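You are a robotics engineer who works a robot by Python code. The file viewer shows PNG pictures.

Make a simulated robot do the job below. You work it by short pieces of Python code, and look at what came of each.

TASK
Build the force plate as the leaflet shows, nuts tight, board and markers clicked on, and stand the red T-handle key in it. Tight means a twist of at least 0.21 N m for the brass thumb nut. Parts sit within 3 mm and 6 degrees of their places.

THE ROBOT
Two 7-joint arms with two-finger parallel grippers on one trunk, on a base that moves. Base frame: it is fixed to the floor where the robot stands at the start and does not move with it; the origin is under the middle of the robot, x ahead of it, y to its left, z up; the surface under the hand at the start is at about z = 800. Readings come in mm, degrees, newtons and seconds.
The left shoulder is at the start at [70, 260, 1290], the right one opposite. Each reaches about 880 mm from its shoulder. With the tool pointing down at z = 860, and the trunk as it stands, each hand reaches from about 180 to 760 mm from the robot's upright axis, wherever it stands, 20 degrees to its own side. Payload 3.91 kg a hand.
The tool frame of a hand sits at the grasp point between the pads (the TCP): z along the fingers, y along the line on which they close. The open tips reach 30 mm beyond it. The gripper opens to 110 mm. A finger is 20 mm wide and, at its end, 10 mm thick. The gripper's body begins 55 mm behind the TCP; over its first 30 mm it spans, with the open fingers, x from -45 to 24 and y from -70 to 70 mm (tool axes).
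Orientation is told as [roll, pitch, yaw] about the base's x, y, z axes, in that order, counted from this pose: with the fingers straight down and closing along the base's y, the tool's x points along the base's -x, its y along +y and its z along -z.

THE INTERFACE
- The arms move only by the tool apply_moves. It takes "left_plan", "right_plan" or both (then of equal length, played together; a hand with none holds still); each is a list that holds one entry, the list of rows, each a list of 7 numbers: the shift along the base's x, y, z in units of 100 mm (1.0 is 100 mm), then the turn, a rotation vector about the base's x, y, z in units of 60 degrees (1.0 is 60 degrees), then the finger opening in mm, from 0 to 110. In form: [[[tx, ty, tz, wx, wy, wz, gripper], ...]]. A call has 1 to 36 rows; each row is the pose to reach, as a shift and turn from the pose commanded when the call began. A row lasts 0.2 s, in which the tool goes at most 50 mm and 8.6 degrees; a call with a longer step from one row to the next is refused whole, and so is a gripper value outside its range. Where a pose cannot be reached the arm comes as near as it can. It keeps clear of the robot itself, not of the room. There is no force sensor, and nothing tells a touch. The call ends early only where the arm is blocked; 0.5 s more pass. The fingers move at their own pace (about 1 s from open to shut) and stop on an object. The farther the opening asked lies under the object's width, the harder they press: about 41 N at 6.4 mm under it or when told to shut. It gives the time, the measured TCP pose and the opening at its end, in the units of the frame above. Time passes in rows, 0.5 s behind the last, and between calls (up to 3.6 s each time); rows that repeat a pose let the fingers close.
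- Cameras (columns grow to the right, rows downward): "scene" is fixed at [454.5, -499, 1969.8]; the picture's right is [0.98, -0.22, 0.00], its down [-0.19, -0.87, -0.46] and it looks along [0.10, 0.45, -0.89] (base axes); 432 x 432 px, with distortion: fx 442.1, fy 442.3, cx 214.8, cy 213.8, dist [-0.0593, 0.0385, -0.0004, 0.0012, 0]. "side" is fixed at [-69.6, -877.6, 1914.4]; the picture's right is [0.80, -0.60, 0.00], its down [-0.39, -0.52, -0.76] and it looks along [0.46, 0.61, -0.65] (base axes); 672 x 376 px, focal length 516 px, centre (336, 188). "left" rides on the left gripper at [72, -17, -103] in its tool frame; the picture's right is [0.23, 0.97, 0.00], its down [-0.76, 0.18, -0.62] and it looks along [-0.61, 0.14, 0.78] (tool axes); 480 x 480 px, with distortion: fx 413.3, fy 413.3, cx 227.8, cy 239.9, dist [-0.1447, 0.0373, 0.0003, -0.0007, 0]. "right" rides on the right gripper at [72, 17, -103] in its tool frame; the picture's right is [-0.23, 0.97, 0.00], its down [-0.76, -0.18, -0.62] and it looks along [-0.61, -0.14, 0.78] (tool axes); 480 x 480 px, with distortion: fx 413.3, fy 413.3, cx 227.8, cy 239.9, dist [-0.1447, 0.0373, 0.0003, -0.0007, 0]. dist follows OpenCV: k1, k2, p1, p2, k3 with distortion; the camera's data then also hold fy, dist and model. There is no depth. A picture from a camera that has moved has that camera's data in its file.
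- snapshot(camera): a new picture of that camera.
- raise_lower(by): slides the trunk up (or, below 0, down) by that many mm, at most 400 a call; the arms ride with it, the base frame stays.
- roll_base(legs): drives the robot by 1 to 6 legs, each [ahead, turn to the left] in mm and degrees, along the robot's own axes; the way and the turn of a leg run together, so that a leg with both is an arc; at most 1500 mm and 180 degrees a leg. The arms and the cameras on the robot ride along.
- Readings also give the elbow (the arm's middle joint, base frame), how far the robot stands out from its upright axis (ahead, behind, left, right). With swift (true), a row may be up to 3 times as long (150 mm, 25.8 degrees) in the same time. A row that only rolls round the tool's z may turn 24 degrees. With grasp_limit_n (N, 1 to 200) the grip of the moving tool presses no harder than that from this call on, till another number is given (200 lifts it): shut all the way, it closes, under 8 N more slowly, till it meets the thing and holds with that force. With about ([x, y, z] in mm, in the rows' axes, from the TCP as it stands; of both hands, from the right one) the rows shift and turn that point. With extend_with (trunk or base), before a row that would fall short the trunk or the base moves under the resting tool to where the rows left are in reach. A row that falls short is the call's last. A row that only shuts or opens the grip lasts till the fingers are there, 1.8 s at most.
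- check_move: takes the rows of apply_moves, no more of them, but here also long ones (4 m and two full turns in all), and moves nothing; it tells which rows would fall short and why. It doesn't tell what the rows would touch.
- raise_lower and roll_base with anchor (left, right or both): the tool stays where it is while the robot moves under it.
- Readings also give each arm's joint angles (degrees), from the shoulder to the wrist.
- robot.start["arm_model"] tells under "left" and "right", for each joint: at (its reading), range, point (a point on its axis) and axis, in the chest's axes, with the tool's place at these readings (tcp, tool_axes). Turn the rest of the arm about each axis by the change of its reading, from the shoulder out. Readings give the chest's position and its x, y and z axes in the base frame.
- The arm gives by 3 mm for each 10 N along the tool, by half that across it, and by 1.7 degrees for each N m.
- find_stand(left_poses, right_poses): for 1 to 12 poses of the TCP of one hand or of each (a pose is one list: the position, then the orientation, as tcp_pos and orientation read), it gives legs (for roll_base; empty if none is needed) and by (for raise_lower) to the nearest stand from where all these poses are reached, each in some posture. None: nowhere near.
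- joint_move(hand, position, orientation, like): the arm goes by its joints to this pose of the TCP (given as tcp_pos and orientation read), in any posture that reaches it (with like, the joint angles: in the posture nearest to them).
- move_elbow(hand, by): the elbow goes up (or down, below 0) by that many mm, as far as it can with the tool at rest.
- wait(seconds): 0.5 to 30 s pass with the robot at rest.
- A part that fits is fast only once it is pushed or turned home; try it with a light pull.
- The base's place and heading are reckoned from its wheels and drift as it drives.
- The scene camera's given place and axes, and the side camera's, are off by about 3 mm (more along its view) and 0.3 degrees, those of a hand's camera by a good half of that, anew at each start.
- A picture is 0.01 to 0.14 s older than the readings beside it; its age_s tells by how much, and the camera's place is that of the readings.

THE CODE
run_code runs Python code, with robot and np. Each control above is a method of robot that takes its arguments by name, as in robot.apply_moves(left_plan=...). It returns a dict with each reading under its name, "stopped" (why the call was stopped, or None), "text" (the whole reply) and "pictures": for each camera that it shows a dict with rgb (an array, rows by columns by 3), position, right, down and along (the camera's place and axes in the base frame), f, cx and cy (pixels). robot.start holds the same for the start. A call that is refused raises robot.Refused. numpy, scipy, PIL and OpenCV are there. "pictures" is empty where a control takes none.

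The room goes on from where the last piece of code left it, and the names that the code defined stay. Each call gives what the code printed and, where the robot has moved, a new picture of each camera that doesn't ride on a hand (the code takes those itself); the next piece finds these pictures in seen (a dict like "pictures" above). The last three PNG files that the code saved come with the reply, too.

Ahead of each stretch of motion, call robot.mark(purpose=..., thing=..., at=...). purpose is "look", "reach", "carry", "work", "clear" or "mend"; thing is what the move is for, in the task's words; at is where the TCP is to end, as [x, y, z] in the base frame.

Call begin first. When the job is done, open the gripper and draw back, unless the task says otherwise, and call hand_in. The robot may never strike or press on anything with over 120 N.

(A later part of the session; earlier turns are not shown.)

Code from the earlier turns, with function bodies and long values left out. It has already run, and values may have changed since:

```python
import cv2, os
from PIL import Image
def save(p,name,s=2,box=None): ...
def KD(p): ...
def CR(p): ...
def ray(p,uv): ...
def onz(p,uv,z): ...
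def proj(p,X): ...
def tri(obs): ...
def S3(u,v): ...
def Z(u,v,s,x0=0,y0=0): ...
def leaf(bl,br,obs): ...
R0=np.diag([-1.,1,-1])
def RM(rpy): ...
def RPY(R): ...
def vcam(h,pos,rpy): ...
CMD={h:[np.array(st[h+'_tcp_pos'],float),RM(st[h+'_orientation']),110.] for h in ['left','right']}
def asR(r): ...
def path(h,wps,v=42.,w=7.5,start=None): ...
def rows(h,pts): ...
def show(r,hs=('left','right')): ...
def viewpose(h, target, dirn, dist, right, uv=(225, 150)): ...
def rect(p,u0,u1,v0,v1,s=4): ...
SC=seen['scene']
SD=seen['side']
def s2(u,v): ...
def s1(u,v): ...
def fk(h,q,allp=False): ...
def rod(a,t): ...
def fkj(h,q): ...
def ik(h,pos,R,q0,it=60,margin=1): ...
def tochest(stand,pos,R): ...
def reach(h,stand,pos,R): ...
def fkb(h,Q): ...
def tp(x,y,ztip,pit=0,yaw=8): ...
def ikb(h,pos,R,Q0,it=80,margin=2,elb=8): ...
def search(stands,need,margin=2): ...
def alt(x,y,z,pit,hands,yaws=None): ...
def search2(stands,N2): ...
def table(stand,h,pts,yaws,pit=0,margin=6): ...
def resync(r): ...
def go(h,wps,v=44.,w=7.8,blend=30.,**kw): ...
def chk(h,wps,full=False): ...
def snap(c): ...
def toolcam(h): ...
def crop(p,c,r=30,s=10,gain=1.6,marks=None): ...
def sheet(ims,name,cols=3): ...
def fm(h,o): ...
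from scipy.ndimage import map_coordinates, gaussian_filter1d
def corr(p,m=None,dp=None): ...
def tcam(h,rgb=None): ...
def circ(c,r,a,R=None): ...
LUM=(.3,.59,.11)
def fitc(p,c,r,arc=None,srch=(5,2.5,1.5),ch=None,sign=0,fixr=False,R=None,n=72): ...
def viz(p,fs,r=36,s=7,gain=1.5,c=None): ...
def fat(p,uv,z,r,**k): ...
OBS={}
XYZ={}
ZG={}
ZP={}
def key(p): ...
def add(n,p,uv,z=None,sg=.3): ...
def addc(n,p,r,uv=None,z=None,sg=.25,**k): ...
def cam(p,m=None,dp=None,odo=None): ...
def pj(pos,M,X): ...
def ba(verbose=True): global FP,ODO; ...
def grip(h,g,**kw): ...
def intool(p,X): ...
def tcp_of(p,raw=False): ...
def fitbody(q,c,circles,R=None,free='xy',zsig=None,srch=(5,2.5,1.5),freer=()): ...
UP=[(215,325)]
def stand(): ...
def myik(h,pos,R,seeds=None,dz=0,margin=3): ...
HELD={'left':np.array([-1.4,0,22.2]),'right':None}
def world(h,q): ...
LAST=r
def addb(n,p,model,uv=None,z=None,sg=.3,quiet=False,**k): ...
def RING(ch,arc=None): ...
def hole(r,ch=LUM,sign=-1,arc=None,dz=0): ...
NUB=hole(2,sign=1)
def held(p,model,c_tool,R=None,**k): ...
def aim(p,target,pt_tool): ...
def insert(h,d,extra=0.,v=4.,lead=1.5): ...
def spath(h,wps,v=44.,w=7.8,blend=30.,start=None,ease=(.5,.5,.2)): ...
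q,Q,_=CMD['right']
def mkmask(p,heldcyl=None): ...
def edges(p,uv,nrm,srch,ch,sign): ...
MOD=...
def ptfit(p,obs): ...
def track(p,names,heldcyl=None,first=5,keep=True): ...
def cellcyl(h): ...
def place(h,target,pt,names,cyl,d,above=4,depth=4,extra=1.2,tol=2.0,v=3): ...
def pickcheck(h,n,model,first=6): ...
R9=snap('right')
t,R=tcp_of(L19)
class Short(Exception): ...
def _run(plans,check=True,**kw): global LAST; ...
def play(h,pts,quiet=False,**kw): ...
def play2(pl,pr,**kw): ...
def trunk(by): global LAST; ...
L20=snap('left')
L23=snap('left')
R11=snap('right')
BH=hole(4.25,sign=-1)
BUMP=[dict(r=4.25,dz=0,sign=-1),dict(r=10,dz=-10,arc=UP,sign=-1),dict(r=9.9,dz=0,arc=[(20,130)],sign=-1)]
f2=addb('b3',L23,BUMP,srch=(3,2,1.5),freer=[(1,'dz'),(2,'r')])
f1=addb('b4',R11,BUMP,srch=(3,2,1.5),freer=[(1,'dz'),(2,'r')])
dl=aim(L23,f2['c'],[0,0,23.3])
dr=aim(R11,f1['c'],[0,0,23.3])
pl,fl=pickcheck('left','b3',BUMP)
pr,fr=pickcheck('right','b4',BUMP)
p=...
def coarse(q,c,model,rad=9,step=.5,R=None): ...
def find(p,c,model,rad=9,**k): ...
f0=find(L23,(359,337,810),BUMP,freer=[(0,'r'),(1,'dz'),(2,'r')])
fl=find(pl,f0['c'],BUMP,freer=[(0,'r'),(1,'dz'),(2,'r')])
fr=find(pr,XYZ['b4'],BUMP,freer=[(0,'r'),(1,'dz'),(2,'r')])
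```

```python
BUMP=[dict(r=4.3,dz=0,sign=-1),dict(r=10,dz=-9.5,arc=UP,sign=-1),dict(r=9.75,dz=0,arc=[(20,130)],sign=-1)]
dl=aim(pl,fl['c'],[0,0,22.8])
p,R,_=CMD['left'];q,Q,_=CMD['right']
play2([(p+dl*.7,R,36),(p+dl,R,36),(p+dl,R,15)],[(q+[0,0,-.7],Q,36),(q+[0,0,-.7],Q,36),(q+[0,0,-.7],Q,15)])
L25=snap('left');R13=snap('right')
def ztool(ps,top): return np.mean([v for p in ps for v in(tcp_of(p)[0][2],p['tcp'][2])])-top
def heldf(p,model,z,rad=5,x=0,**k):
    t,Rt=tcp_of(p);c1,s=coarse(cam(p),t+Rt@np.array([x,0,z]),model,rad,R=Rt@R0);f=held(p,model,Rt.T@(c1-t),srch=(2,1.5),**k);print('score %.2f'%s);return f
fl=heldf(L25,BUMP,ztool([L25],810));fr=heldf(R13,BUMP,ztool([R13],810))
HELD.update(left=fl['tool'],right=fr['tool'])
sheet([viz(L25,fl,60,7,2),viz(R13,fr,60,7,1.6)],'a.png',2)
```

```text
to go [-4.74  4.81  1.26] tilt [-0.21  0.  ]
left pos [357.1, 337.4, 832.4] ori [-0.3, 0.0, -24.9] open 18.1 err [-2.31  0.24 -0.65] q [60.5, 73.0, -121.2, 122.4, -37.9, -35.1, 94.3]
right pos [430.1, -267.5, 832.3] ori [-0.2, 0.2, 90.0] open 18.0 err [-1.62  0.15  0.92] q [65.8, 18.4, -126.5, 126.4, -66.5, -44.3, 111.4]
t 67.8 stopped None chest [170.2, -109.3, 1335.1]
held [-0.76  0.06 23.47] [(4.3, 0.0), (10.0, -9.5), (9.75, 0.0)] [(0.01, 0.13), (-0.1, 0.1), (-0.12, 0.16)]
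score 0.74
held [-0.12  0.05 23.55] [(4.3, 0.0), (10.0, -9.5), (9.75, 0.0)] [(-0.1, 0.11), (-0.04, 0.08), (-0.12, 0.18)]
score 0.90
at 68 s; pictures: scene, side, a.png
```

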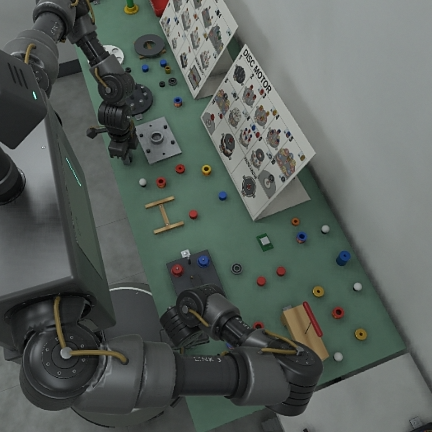

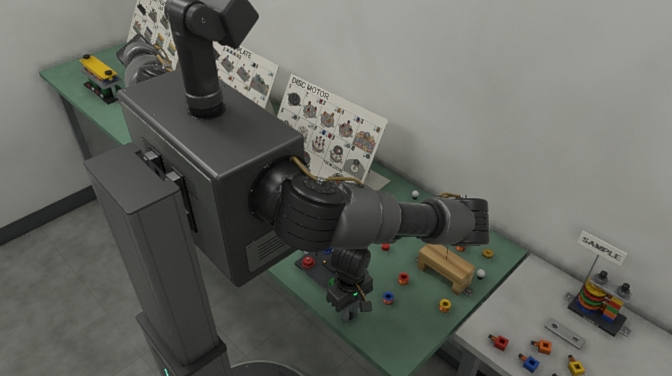

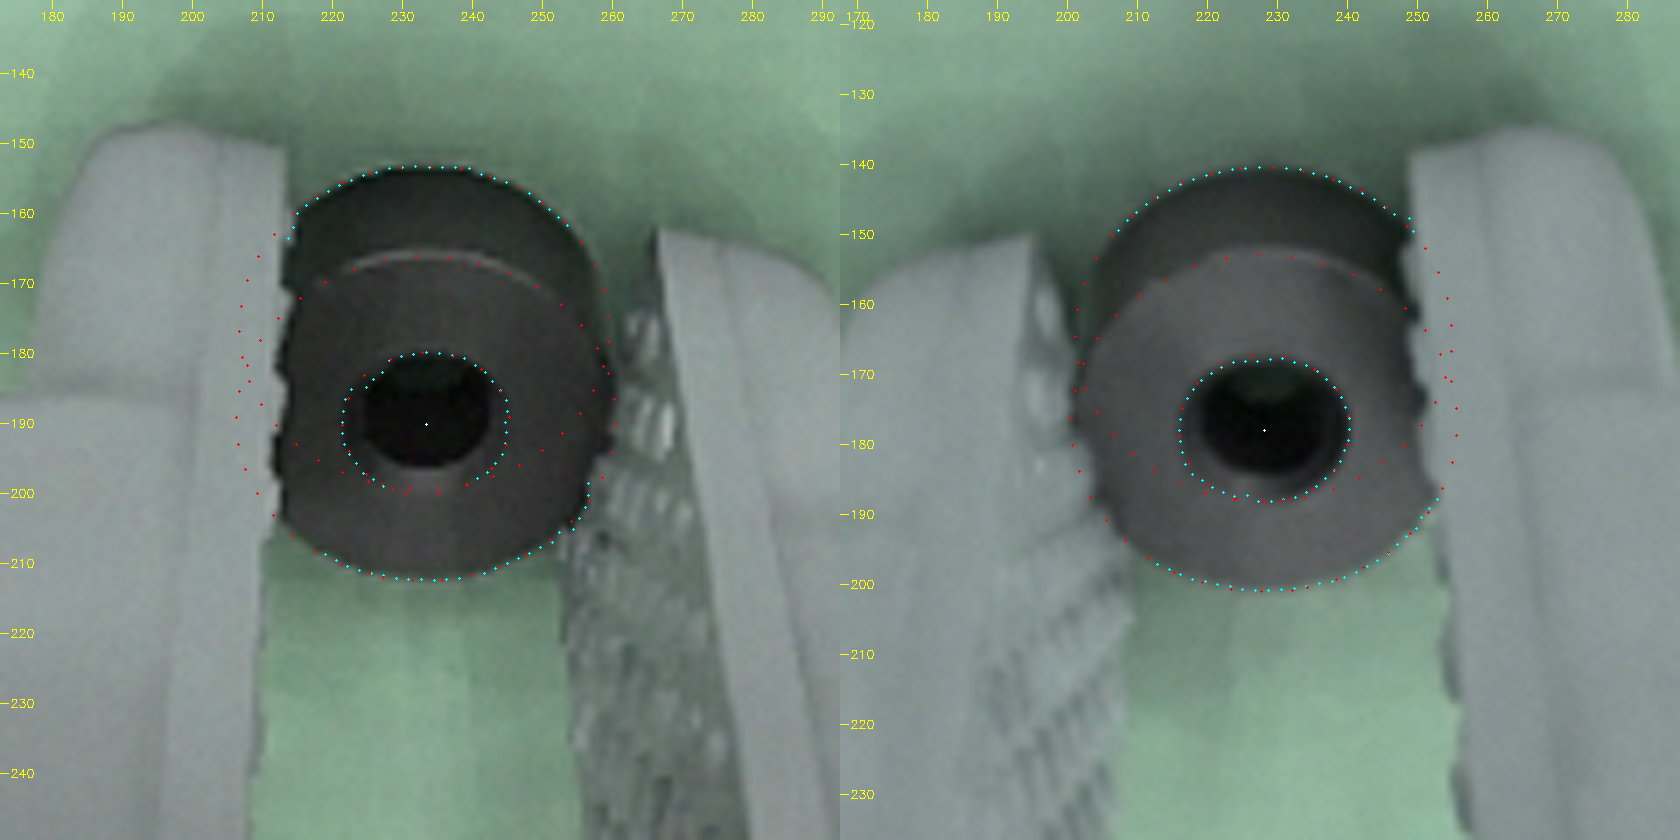

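```python
for n in('b','g','r','y'):
    XYZ['n_'+n]=XYZ['r'+n]+[0,0,18.3];MOD['n_'+n]=NUB;ZG['n_'+n]='nub'
OBS['n_b']=OBS.pop('nb')
addb('n_g',L20,NUB,srch=(3,2,1.5));addb('n_g',R9,NUB,srch=(3,2,1.5))
def bumpcyl(h): c=HELD[h];return [(c,10,c[2],c[2]+10)]
robot.mark(purpose='carry',thing='black bumper',at=[457.8,-167.8,910])
go('right',[((436,-250,905),None,None),((458.5,-168,910),(0,0,83),None)],blend=25)
R14=snap('right');fs=track(R14,MOD,bumpcyl('right'))
ba(['rg','n_g','n_b','rb','sR','sL'])
d=aim(R14,XYZ['n_g']+[0,0,3],HELD['right']+[0,0,10])
Image.fromarray(viz(R14,fs,240,2.5,1.3,c=(240,240))).save('a.png')
```

```text
n_g ('left', 19) [ 457.16 -167.83  834.98] [(2.0, 0.0)] [(-0.38, 0.38)]
n_g ('right', 8) [ 456.47 -167.98  834.98] [(2.0, 0.0)] [(-0.07, 0.17)]
right pos [458.6, -166.0, 906.3] ori [-0.3, 0.2, 83.2] open 17.9 err [ 0.1  2.  -3.7] q [80.0, 0.5, -121.5, 127.0, -70.3, -26.7, 136.7]
t 69.5 stopped None chest [170.2, -109.2, 1334.6]
track ('right', 13) dp [ 0.   -0.05 -1.05 -0.03  0.03  0.03] {'ry': [0.3, -0.1], 'rg': [0.4, -0.4], 'p1': [0.3, -0.4], 'n_g': [-0.8, 0.8], 'n_y': [-0.3, 0.1]}
L [-2.68 -1.55 -2.71  0.15  0.    0.18] +- [0.33 0.42 0.44 0.11 0.1  0.07]
R [ 0.56  1.45 -0.04  0.03 -0.11 -0.01] +- [0.27 0.37 0.48 0.08 0.08 0.06]
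odo [-0.97  0.79 -0.02] finger [ 9.63 30.74  0.92] rms px 0.11486892024180188 finger rms 0.5333769673416189 dp rms [0.65 0.48 0.39 0.01 0.02 0.01]
  rb       [519.02 -54.76 816.45] +- [0.25 0.23 0.48] 7
  rg       [ 457.98 -168.09  816.46] +- [0.22 0.23 0.48] 8
  sL       [480.   -50.03 865.11] +- [0.31 0.29 0.71] 3
  sR       [ 496.72 -172.71  865.1 ] +- [0.4  0.37 0.7 ] 3
  n_b      [519.61 -54.89 834.41] +- [0.38 0.32 0.52] 1
  n_g      [ 457.29 -168.33  834.41] +- [0.23 0.24 0.5 ] 3
to go [ -1.61  -1.96 -37.72] tilt [-0.44  0.28]
at 70 s; pictures: scene, side, a.png
```

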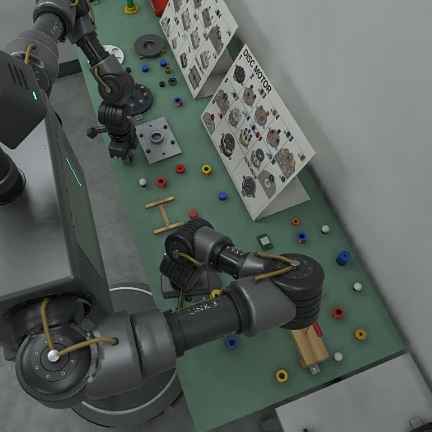

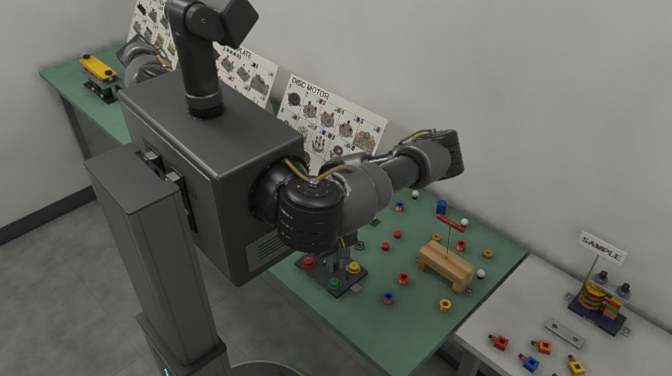

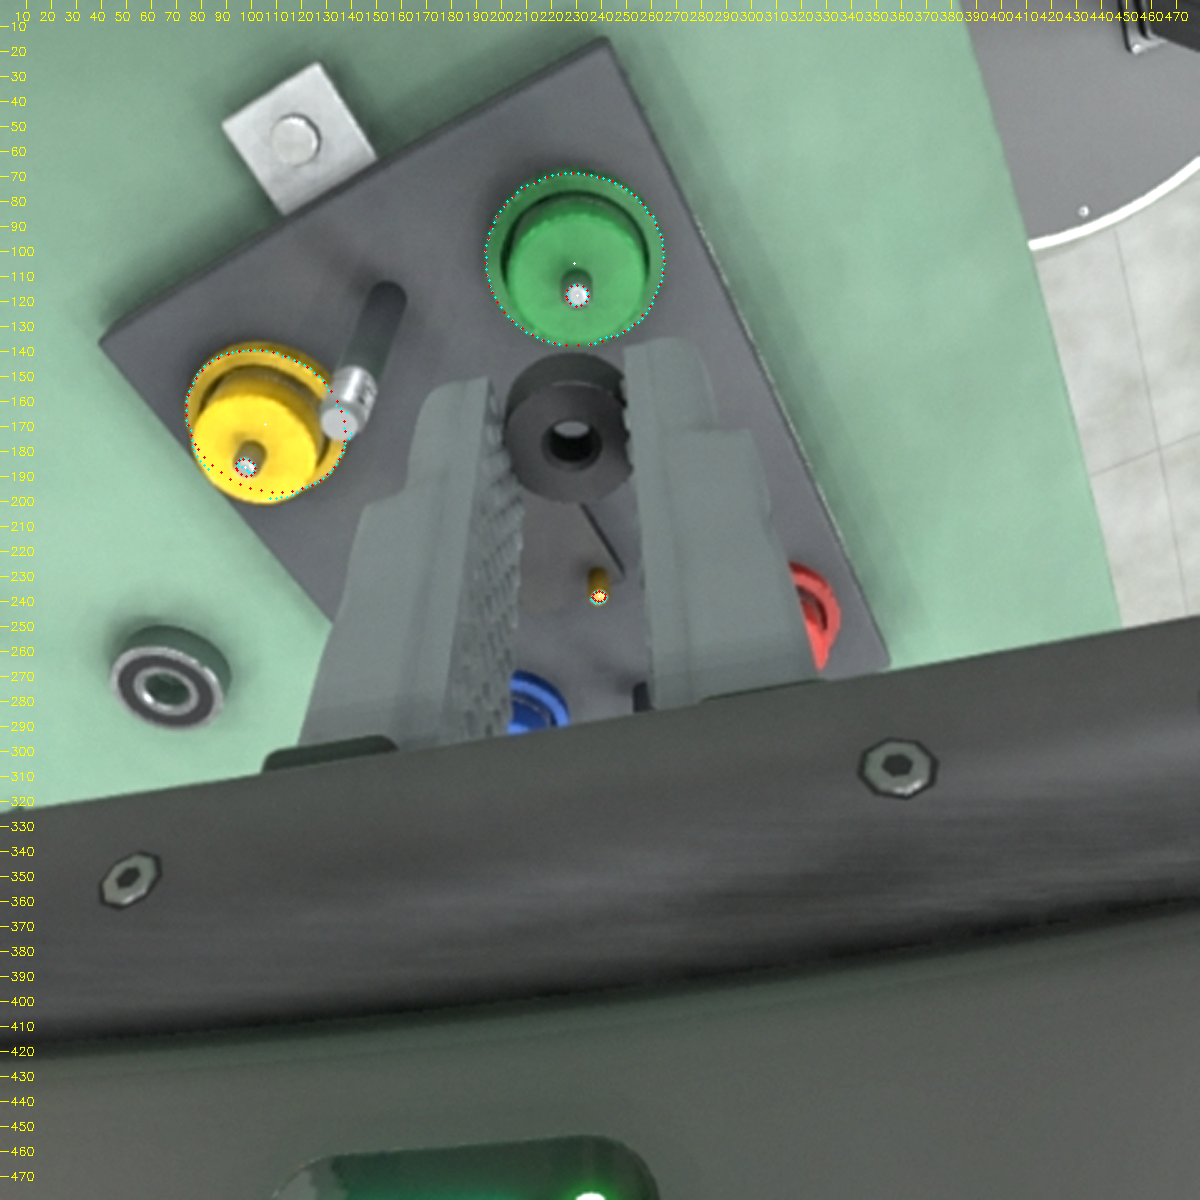

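```python
HELD['right']=held(R13,BUMP,[0,0,ztool([R13],810)],srch=(2,1.5))['tool']
d=aim(R14,XYZ['n_g']+[0,0,3.5],HELD['right']+[0,0,10])
MOD.pop('n_g')
p,d=place('right',XYZ['n_g'],HELD['right']+[0,0,10],MOD,bumpcyl('right'),d,depth=8,extra=1.2)
f=held(p,BUMP,HELD['right'],srch=(3,2,1.5))
```

```text
held [ 0.02  0.08 23.55] [(4.3, 0.0), (10.0, -9.5), (9.75, 0.0)] [(-0.07, 0.09), (0.04, 0.07), (-0.04, 0.13)]
to go [ -1.57  -1.82 -37.23] tilt [-0.44  0.28]
right pos [456.8, -171.1, 874.0] ori [-0.3, 0.2, 83.2] open 17.9 err [-0.13 -1.28  1.23] q [75.1, 1.8, -123.7, 122.2, -68.4, -30.6, 131.1]
t 71.0 stopped None chest [170.2, -109.3, 1334.6]
track ('right', 14) dp [ 0.25  0.35 -0.44  0.    0.    0.01] {'ry': [0.2, 0.1], 'rg': [-0.4, -0.1], 'n_y': [-0.1, -0.1]}
to go [  0.91   1.6  -12.93] tilt [-0.53  0.26]
right pos [457.2, -167.9, 860.6] ori [-0.3, 0.2, 83.2] open 17.9 err [-0.64  0.32  1.96] q [73.6, 1.9, -124.1, 119.9, -67.5, -31.2, 128.7]
t 72.4 stopped None chest [170.0, -109.3, 1334.8]
track ('right', 15) dp [-0.36  0.69  0.02  0.01  0.01  0.  ] {'ry': [0.2, 0.2], 'rg': [0.1, 0.1], 'n_y': [-0.2, -0.2]}
to go [ 0.14 -0.56 -1.1 ] tilt [-0.45  0.23]
held [ 0.02  0.1  23.55] [(4.3, 0.0), (10.0, -9.5), (9.75, 0.0)] [(0.06, 0.11), (0.1, 0.12), (0.11, 0.23)]
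at 72 s; pictures: scene, side, a.png
```

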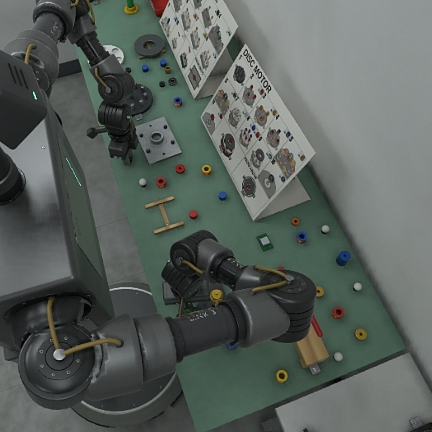

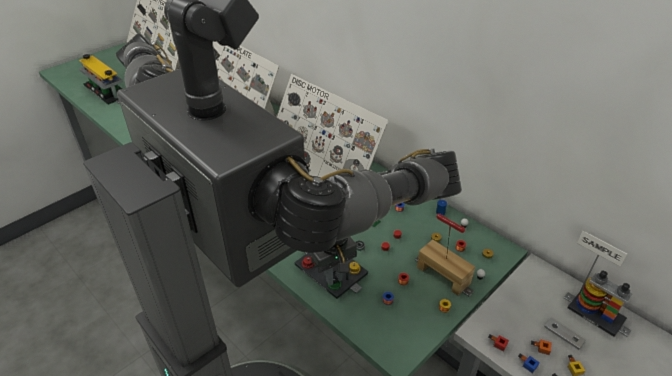

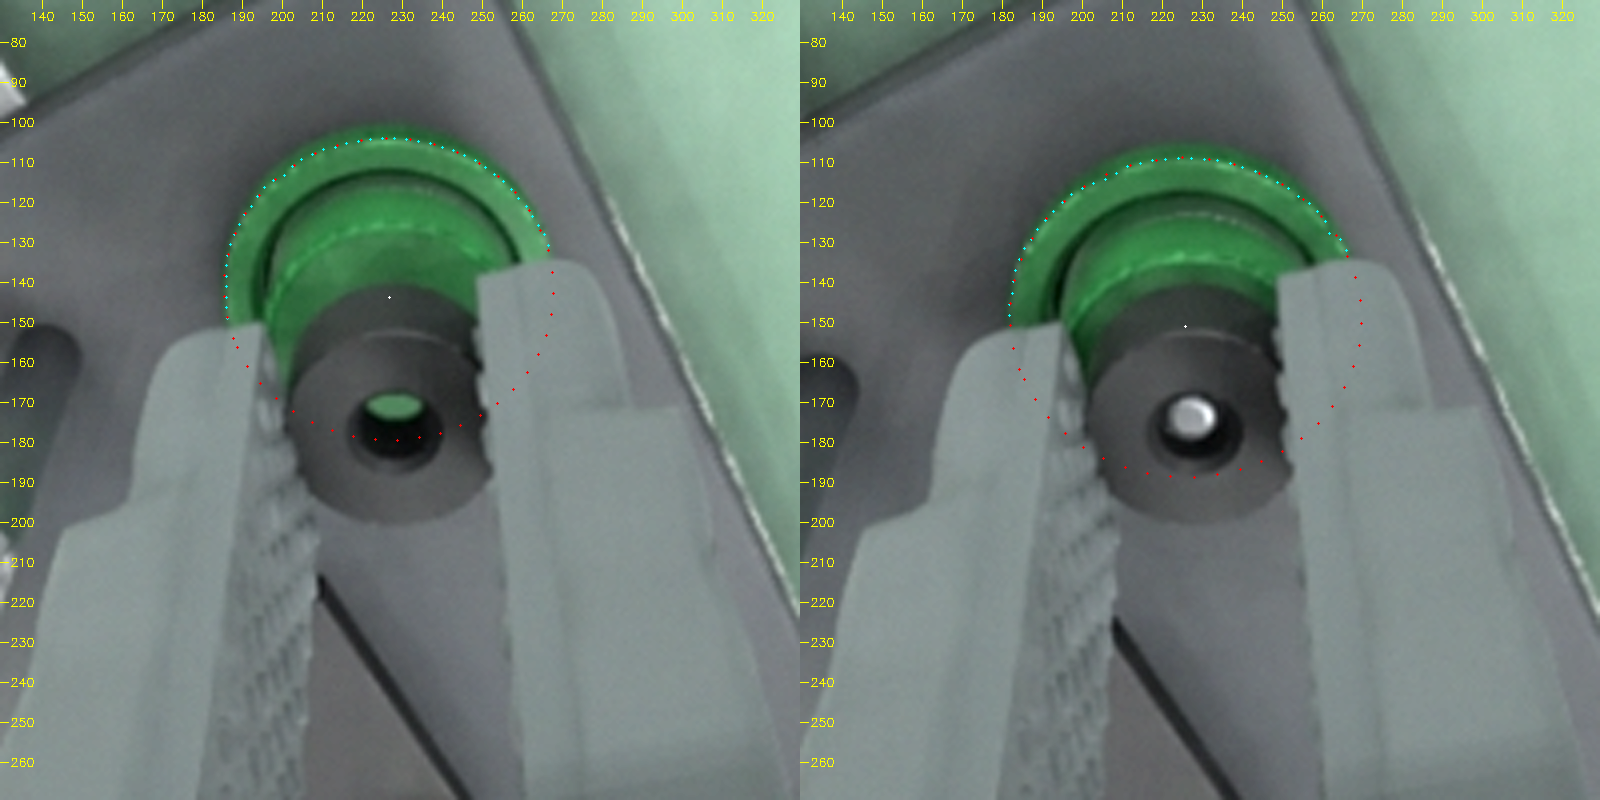

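```python
robot.mark(purpose='clear',thing='black bumper',at=[470,-340,895])
grip('right',28,quiet=True)
robot.mark(purpose='carry',thing='black bumper',at=[533,-157,905])
pr=spath('right',[(CMD['right'][0]+[0,0,42],None,28,25),((470,-340,895),None,28)],blend=15)
pl=spath('left',[((368,325,915),None,None),((534,-150,922),(0,0,-60),None),((535,-157,905),None,None,20)])
play2(pl,pr)
L26=snap('left');fs=track(L26,MOD,bumpcyl('left'))
XYZ['t_g']=XYZ['n_g']+[0,0,2];f=find(L26,XYZ['t_g'],[BUMP[0],dict(r=9.75,dz=0,sign=0)],rad=3)
ba(['ry','n_y'])
HELD['left']=held(L25,BUMP,HELD['left'],srch=(2,1.5))['tool']
d=aim(L26,XYZ['n_y']+[0,0,3.5],HELD['left']+[0,0,10])
Image.fromarray(viz(L26,fs+[f],240,2.5,1.5,c=(240,240))).save('a.png')
```

```text
left pos [535.6, -157.3, 901.5] ori [0.1, 0.2, -59.9] open 18.1 err [ 0.6 -0.3 -3.5] q [80.0, -16.2, -114.8, 90.3, -68.2, -9.8, 131.7]
right pos [471.0, -340.8, 894.4] ori [-0.3, 0.2, 83.2] open 27.9 err [ 1.  -0.8 -0.6] q [76.7, 35.2, -125.3, 136.2, -65.8, -38.1, 108.2]
t 76.6 stopped None chest [170.3, -110.8, 1332.9]
track ('left', 25) dp [-0.1  -1.09  0.12 -0.01 -0.   -0.02] {'ry': [-0.1, -0.2], 'rg': [0.2, -0.1], 'p2': [-0.1, -0.0], 'n_y': [0.0, 0.4]}
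found [ 456.83 -168.67  836.41] score 0.66 [(4.3, 0.0), (9.75, 0.0)] [(0.16, 0.16), (0.23, 0.32)] tool [ 28.47 -73.53  65.77]
L [-2.67 -1.52 -2.65  0.14 -0.    0.17] +- [0.33 0.41 0.44 0.11 0.1  0.07]
R [ 0.56  1.48  0.08  0.02 -0.11 -0.02] +- [0.26 0.36 0.46 0.08 0.08 0.06]
odo [-1.03  0.84 -0.03] finger [ 9.61 30.64  0.87] rms px 0.1189037621042062 finger rms 0.517471918627504 dp rms [0.62 0.52 0.37 0.01 0.02 0.01]
  ry       [ 533.26 -157.75  816.43] +- [0.23 0.2  0.47] 12
  n_y      [ 533.03 -157.48  834.35] +- [0.25 0.21 0.48] 4
held [-0.71  0.1  23.47] [(4.3, 0.0), (10.0, -9.5), (9.75, 0.0)] [(0.03, 0.13), (-0.01, 0.08), (-0.03, 0.1)]
to go [ -2.08  -0.34 -31.11] tilt [0.21 0.04]
at 77 s; pictures: scene, side, a.png
```

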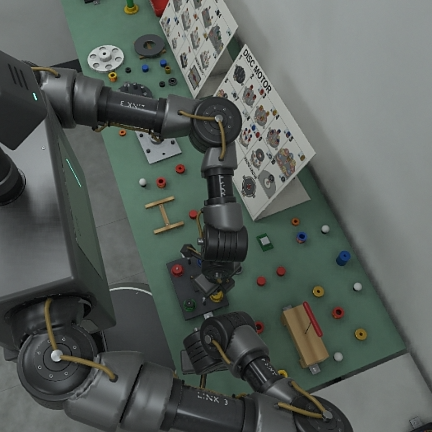

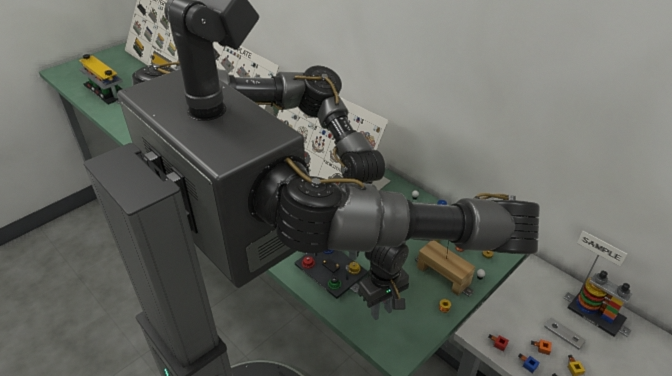

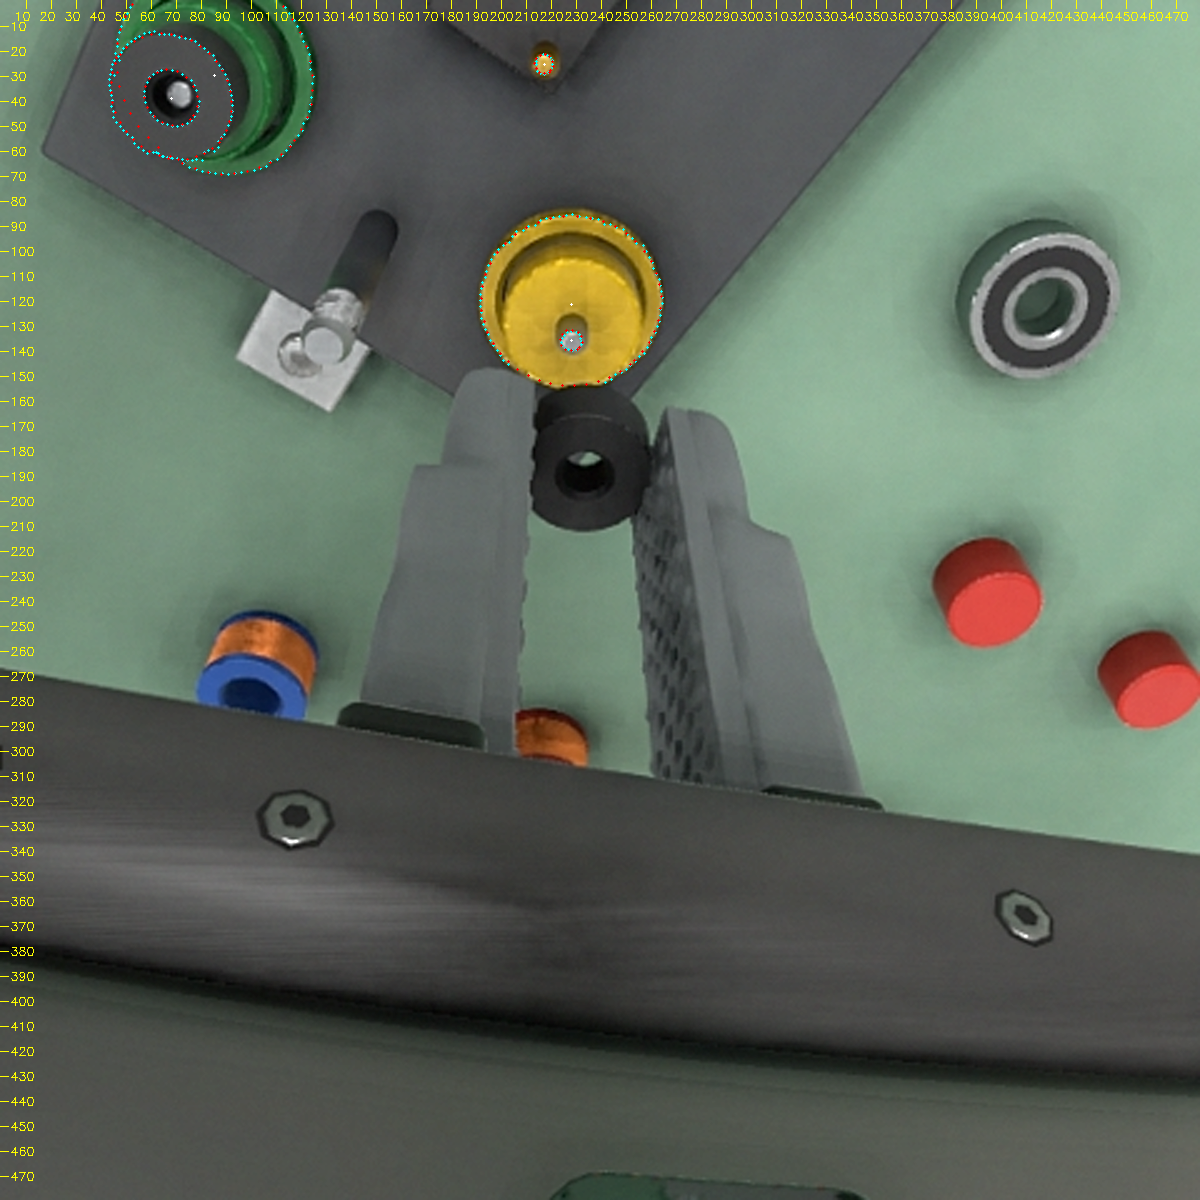

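```python
MOD.pop('n_y')
p,d=place('left',XYZ['n_y'],HELD['left']+[0,0,10],MOD,bumpcyl('left'),d+[.6,0,0],depth=8,extra=1.5)
f=held(p,BUMP,HELD['left'],srch=(3,2,1.5))
```

```text
left pos [531.0, -157.4, 873.1] ori [0.1, 0.2, -59.9] open 18.1 err [-2.52 -0.06 -0.79] q [76.6, -16.8, -117.1, 87.0, -66.3, -11.7, 129.3]
t 77.9 stopped None chest [170.3, -110.6, 1332.9]
track ('left', 26) dp [-0.88 -1.07  0.39 -0.01  0.01 -0.  ] {'ry': [0.0, 0.1], 'rg': [-0.0, 0.0], 'p2': [-0.0, -0.0]}
to go [  1.62   0.62 -14.38] tilt [0.32 0.06]
left pos [533.0, -156.1, 861.3] ori [0.0, 0.0, -59.9] open 18.1 err [-2.14  0.62  3.3 ] q [75.1, -16.7, -118.1, 84.9, -65.1, -12.2, 127.4]
t 79.4 stopped None chest [169.2, -109.8, 1333.2]
track ('left', 27) dp [ 0.44  0.83  0.14  0.01 -0.01 -0.01] {'ry': [-0.0, 0.2], 'rg': [-0.0, -0.1], 'p2': [0.0, 0.1]}
to go [ 0.02 -0.36 -1.44] tilt [ 0.08 -0.16]
held [-0.63  0.08 23.47] [(4.3, 0.0), (10.0, -9.5), (9.75, 0.0)] [(0.15, 0.21), (-0.05, 0.07), (-0.15, 0.18)]
at 79 s; pictures: scene, side, a.png
```

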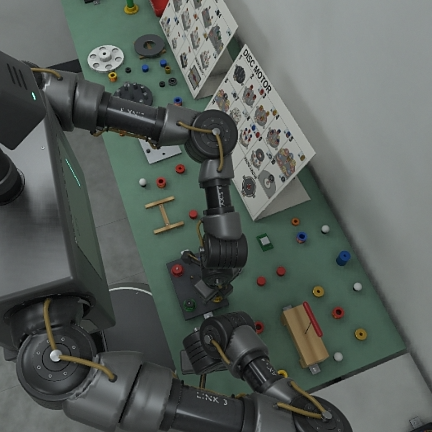

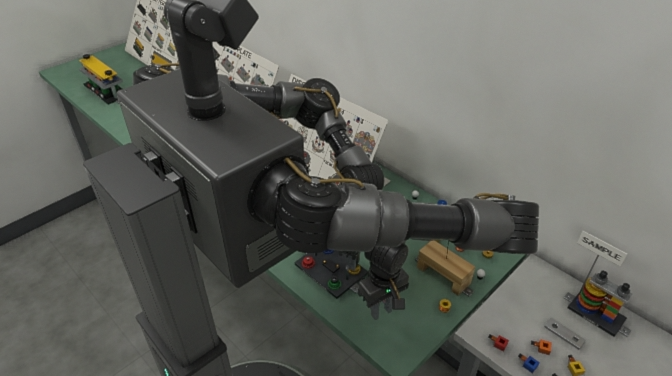

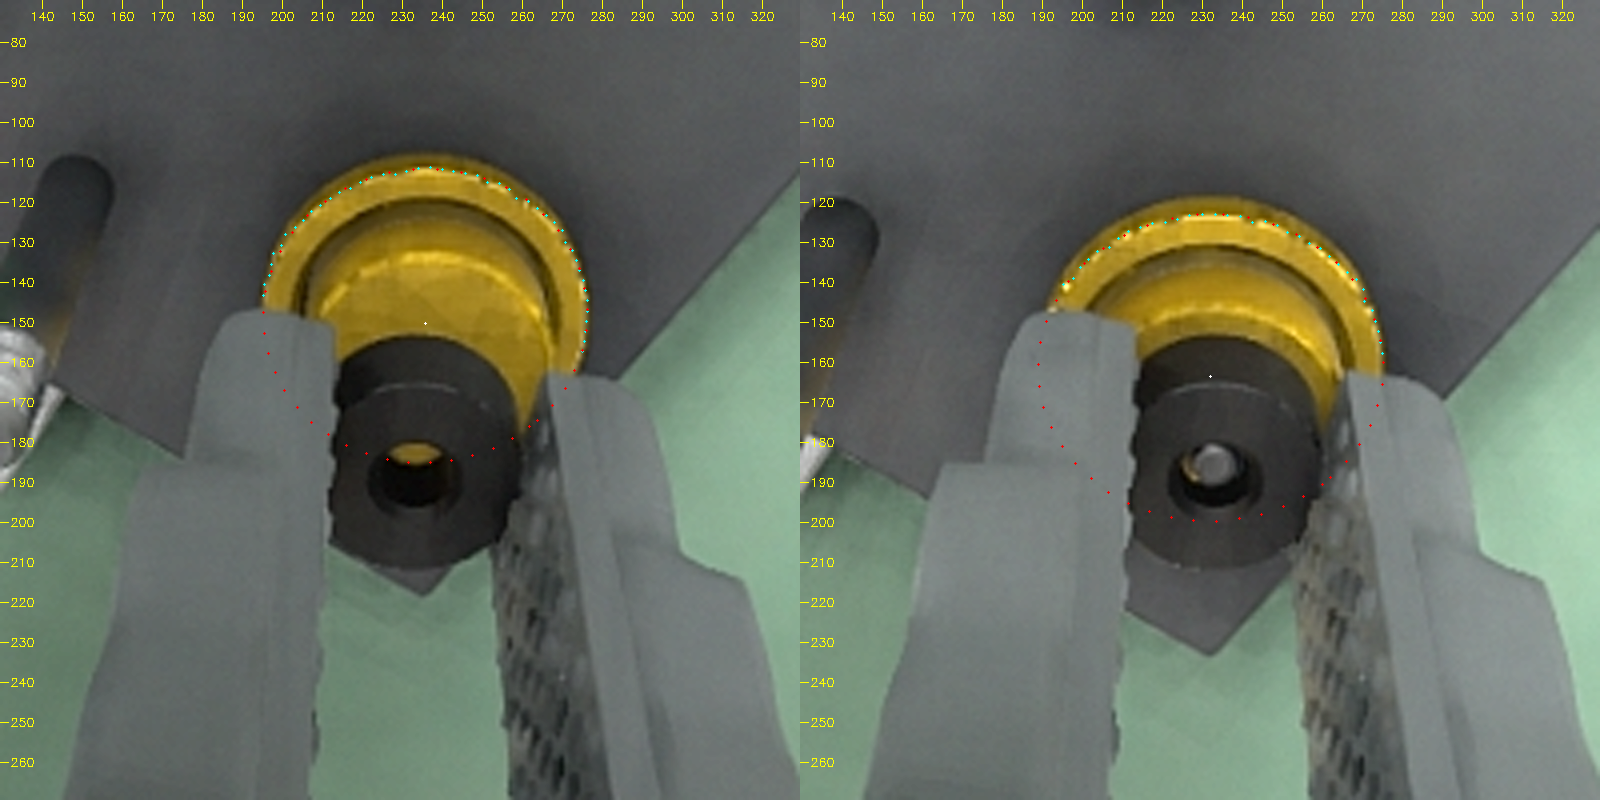

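```python
print('motor shaft',tri([(SC,Z(292,243,7,85,50)),(SD,Z(213,292,7,160,100))]))
for n,uv in dict(b1=(301,138),b2=(540,236),bear=(613,218),mag=(422,122),ycoil=(193,178),rotor=(150,70)).items(): print(n,onz(SC,Z(*uv,7,85,50),812))
robot.mark(purpose='clear',thing='black bumper',at=(CMD['left'][0]+[0,0,60]).tolist())
grip('left',28,quiet=True)
robot.mark(purpose='reach',thing='black bumper',at=[511,628,875])
go('left',[(CMD['left'][0]+[0,0,62],None,28,30),((511,622,915),(0,0,8),36),((511,628,875),None,36,25)],blend=18)
L29=snap('left');f=find(L29,(511,628,810),BUMP,rad=14)
Image.fromarray(viz(L29,f,240,2,1.5,c=(240,240))).save('a.png')
```

```text
motor shaft (array([398.45, 577.57, 884.15]), [array([0.2, 0.2]), array([-0.2, -0.2])])
b1 [407.55 721.04 812.  ]
b2 [516.19 626.91 812.  ]
bear [553.94 630.66 812.  ]
mag [469.7  718.07 812.  ]
ycoil [350.37 705.94 812.  ]
rotor [336.67 787.38 812.  ]
left pos [509.5, 630.8, 873.5] ori [-0.2, 0.0, 8.5] open 35.9 err [-1.5  2.8 -1.5] q [76.7, 66.6, -123.1, 55.8, -47.6, 19.0, 91.4]
t 85.2 stopped None chest [169.4, -110.8, 1331.8]
found [514.67 629.67 810.  ] score 0.78 [(4.3, 0.0), (10.0, -9.5), (9.75, 0.0)] [(0.01, 0.09), (-0.13, 0.13), (-0.11, 0.19)] tool [-4.42 -0.29 62.98]
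at 85 s; pictures: scene, side, a.png
```

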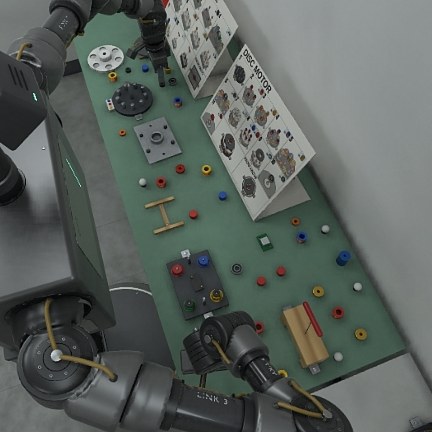

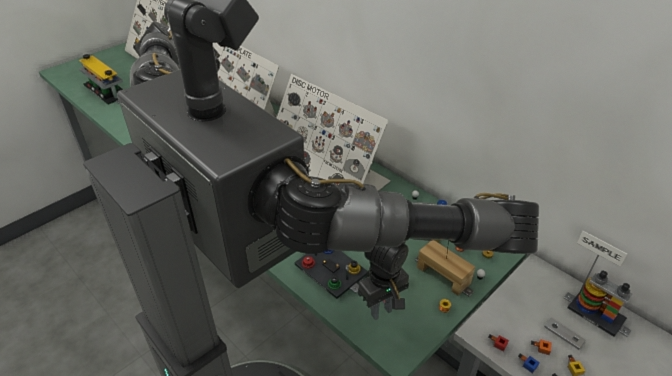

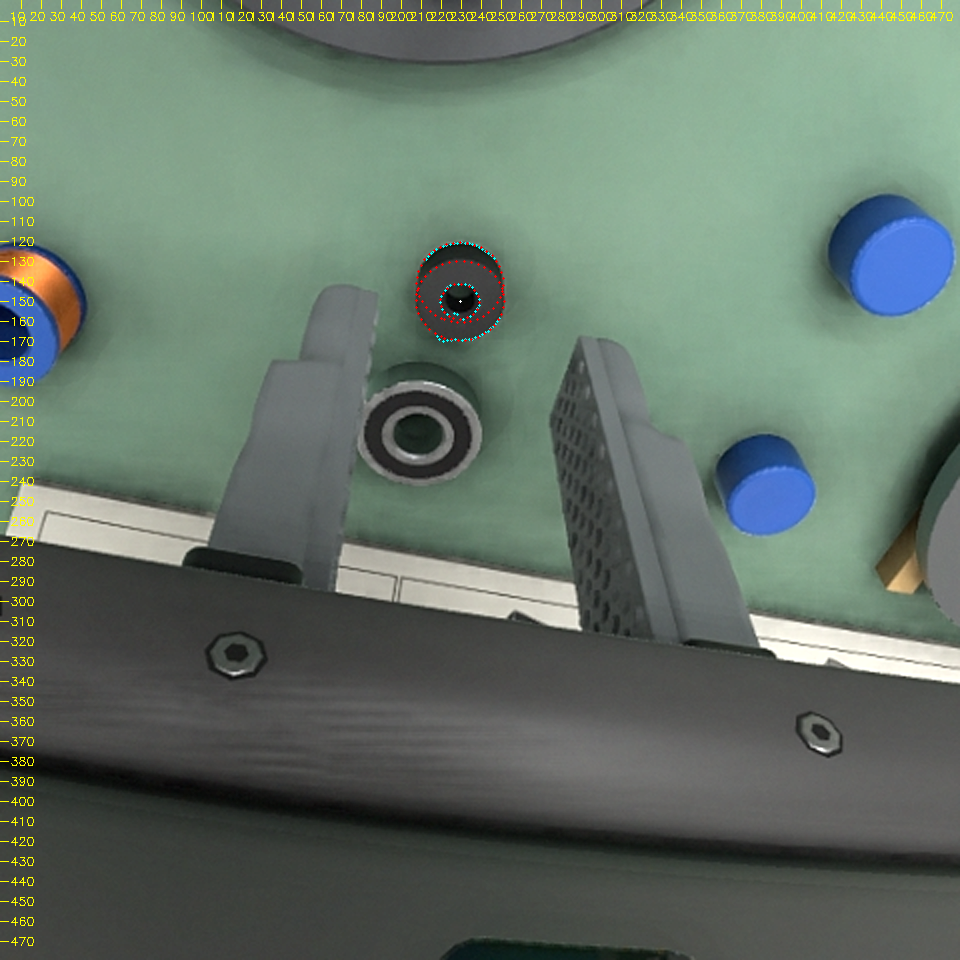

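```python
def pick(h,p,f,model,zt,close,top,minscore=.55,v=14,xt=0):
    d=aim(p,f['c'],[xt,0,zt]);go(h,[(CMD[h][0]+d,None,None,v)])
    p1=snap(h);f1=find(p1,f['c'],model,rad=5)
    if f1['score']<minscore or abs(f1['tool'][0]-xt)>3.5 or abs(f1['tool'][1])>3.5:
        Image.fromarray(viz(p1,f1,240,2,1.5,c=(240,240))).save('a.png');raise Short('part not where expected')
    grip(h,close);p2=snap(h);f2=heldf(p2,model,ztool([p1,p2],top),x=xt);HELD[h]=f2['tool'];f2['p']=p2
    Image.fromarray(viz(p2,f2,60,6,1.7)).save('held.png');return f2
fh=pick('left',L29,f,BUMP,23.3,15,810)
assert 16<LAST['left_opening']<20
robot.mark(purpose='carry',thing='black bumper',at=[519.6,-55,905])
go('left',[((513,620,918),None,None),((520,-48,922),(0,0,-42),None),((520.5,-55,905),None,None,20)])
p=snap('left');fs=track(p,MOD,bumpcyl('left'))
ba(['rb','n_b','n_r','sL'])
HELD['left']=held(fh['p'],BUMP,HELD['left'],srch=(2,1.5))['tool']
d=aim(p,XYZ['n_b']+[0,0,3],HELD['left']+[0,0,10])
Image.fromarray(viz(p,fs,240,2.5,1.5,c=(240,240))).save('a.png')
```

```text
to go [  4.44   0.28 -39.68] tilt [-0.11 -0.01]
left pos [514.8, 628.7, 834.3] ori [-0.2, 0.0, 8.4] open 35.9 err [-0.64  0.42 -1.02] q [68.6, 61.6, -121.7, 48.2, -42.3, 22.5, 92.8]
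t 86.7 stopped None chest [169.7, -110.8, 1331.8]
found [514.39 630.52 810.  ] score 0.70 [(4.3, 0.0), (10.0, -9.5), (9.75, 0.0)] [(-0.12, 0.12), (-0.12, 0.14), (-0.58, 0.58)] tool [ 0.47  1.94 23.35]
left pos [512.6, 628.8, 833.6] ori [-0.2, 0.0, 8.5] open 18.4 err [-2.84  0.52 -1.72] q [68.5, 61.7, -121.7, 48.1, -42.2, 22.5, 92.7]
t 87.5 stopped None chest [169.6, -110.9, 1331.8]
held [-0.51  0.04 23.76] [(4.3, 0.0), (10.0, -9.5), (9.75, 0.0)] [(0.05, 0.1), (-0.07, 0.09), (-0.3, 0.7)]
score 0.58
left pos [520.6, -56.5, 903.3] ori [-0.1, -0.2, -41.9] open 18.0 err [ 0.1 -1.5 -1.7] q [79.5, -1.0, -114.4, 108.2, -69.8, -17.5, 151.3]
t 92.0 stopped None chest [171.5, -110.5, 1333.1]
track ('left', 31) dp [-0.25 -0.26  0.2  -0.01  0.01 -0.  ] {'rb': [-0.3, -0.1], 'ry': [0.0, -0.1], 'rr': [0.2, -0.3], 'p1': [0.0, -0.0], 'p2': [-0.0, 0.2], 'n_b': [0.1, 0.1]}
L [-2.67 -1.48 -2.69  0.16 -0.01  0.17] +- [0.32 0.4  0.43 0.1  0.1  0.07]
R [ 0.56  1.48  0.1   0.02 -0.11 -0.03] +- [0.26 0.36 0.46 0.08 0.08 0.06]
odo [-1.    0.9  -0.03] finger [ 9.61 30.63  0.87] rms px 0.11807062520836892 finger rms 0.5114452439368254 dp rms [0.62 0.55 0.36 0.01 0.02 0.01]
  rb       [519.15 -54.71 816.37] +- [0.23 0.21 0.47] 8
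  sL       [480.11 -50.   865.01] +- [0.3  0.28 0.71] 3
  n_b      [519.65 -54.86 834.34] +- [0.26 0.24 0.49] 2
held [-0.52  0.04 23.76] [(4.3, 0.0), (10.0, -9.5), (9.75, 0.0)] [(0.05, 0.1), (-0.07, 0.08), (-0.29, 0.69)]
to go [ -1.86   1.1  -33.  ] tilt [ 0.06 -0.22]
at 92 s; pictures: scene, side, held.png, a.png
```

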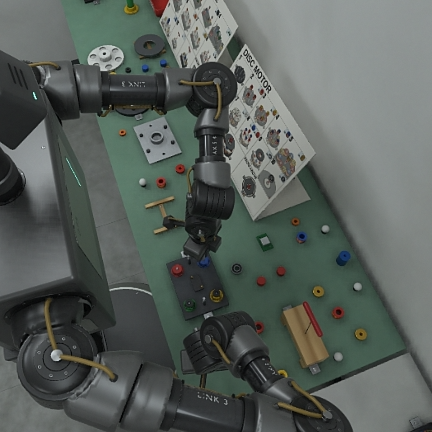

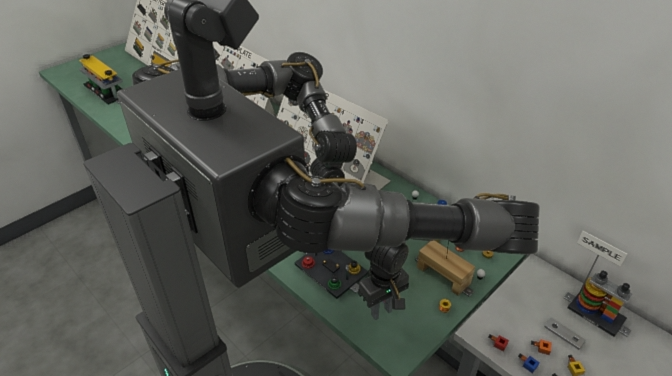

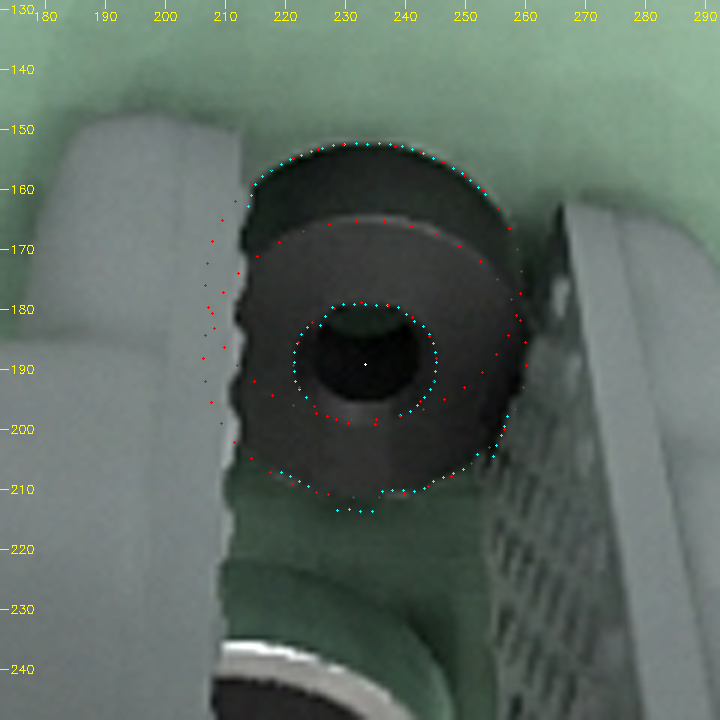

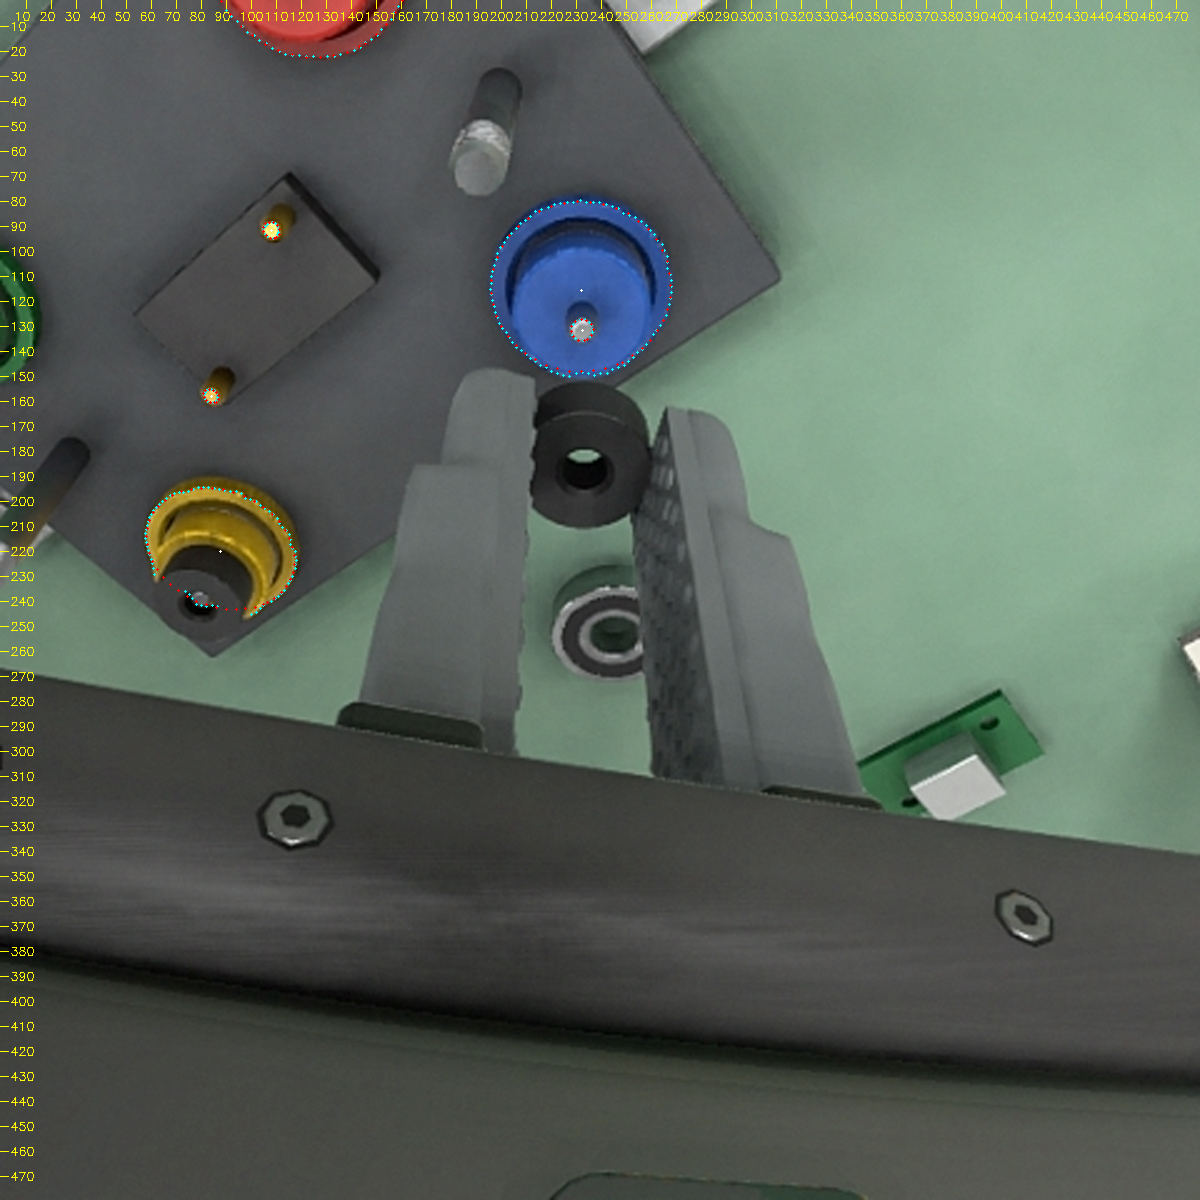

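```python
MOD.pop('n_b');PB=p
p,d=place('left',XYZ['n_b'],HELD['left']+[0,0,10],MOD,bumpcyl('left'),d+[1.2,-.8,-1],depth=7,extra=1.3)
f=held(p,BUMP,HELD['left'],srch=(3,2,1.5))
```

```text
left pos [519.0, -54.8, 869.9] ori [-0.1, -0.2, -41.9] open 18.0 err [-0.84 -0.1  -1.1 ] q [75.6, -1.1, -116.5, 103.9, -67.5, -20.3, 147.3]
t 93.4 stopped None chest [169.9, -110.6, 1334.3]
track ('left', 32) dp [-0.01  0.75  1.18 -0.   -0.01  0.  ] {'rb': [0.2, 0.2], 'ry': [-0.1, 0.3], 'rr': [-0.1, -0.2], 'p1': [0.0, -0.0], 'p2': [-0.0, -0.0]}
to go [ 0.25  1.02 -9.18] tilt [ 0.02 -0.3 ]
left pos [519.1, -52.6, 861.7] ori [0.0, -0.2, -41.9] open 18.0 err [-1.    1.09  1.18] q [74.6, -0.8, -117.0, 102.8, -66.9, -21.0, 146.0]
t 94.4 stopped None chest [169.5, -110.6, 1334.5]
track ('left', 33) dp [ 0.45  0.61  0.22  0.   -0.01 -0.  ] {'rb': [-0.3, 0.4], 'ry': [-0.0, 0.3], 'rr': [0.1, -0.3], 'p1': [-0.0, -0.0], 'p2': [0.1, -0.0]}
to go [ 0.41 -1.12 -0.96] tilt [ 0.05 -0.25]
held [-0.33 -0.   23.76] [(4.3, 0.0), (10.0, -9.5), (9.75, 0.0)] [(0.17, 0.21), (-0.04, 0.13), (-0.14, 0.23)]
at 94 s; pictures: scene, side, a.png
```

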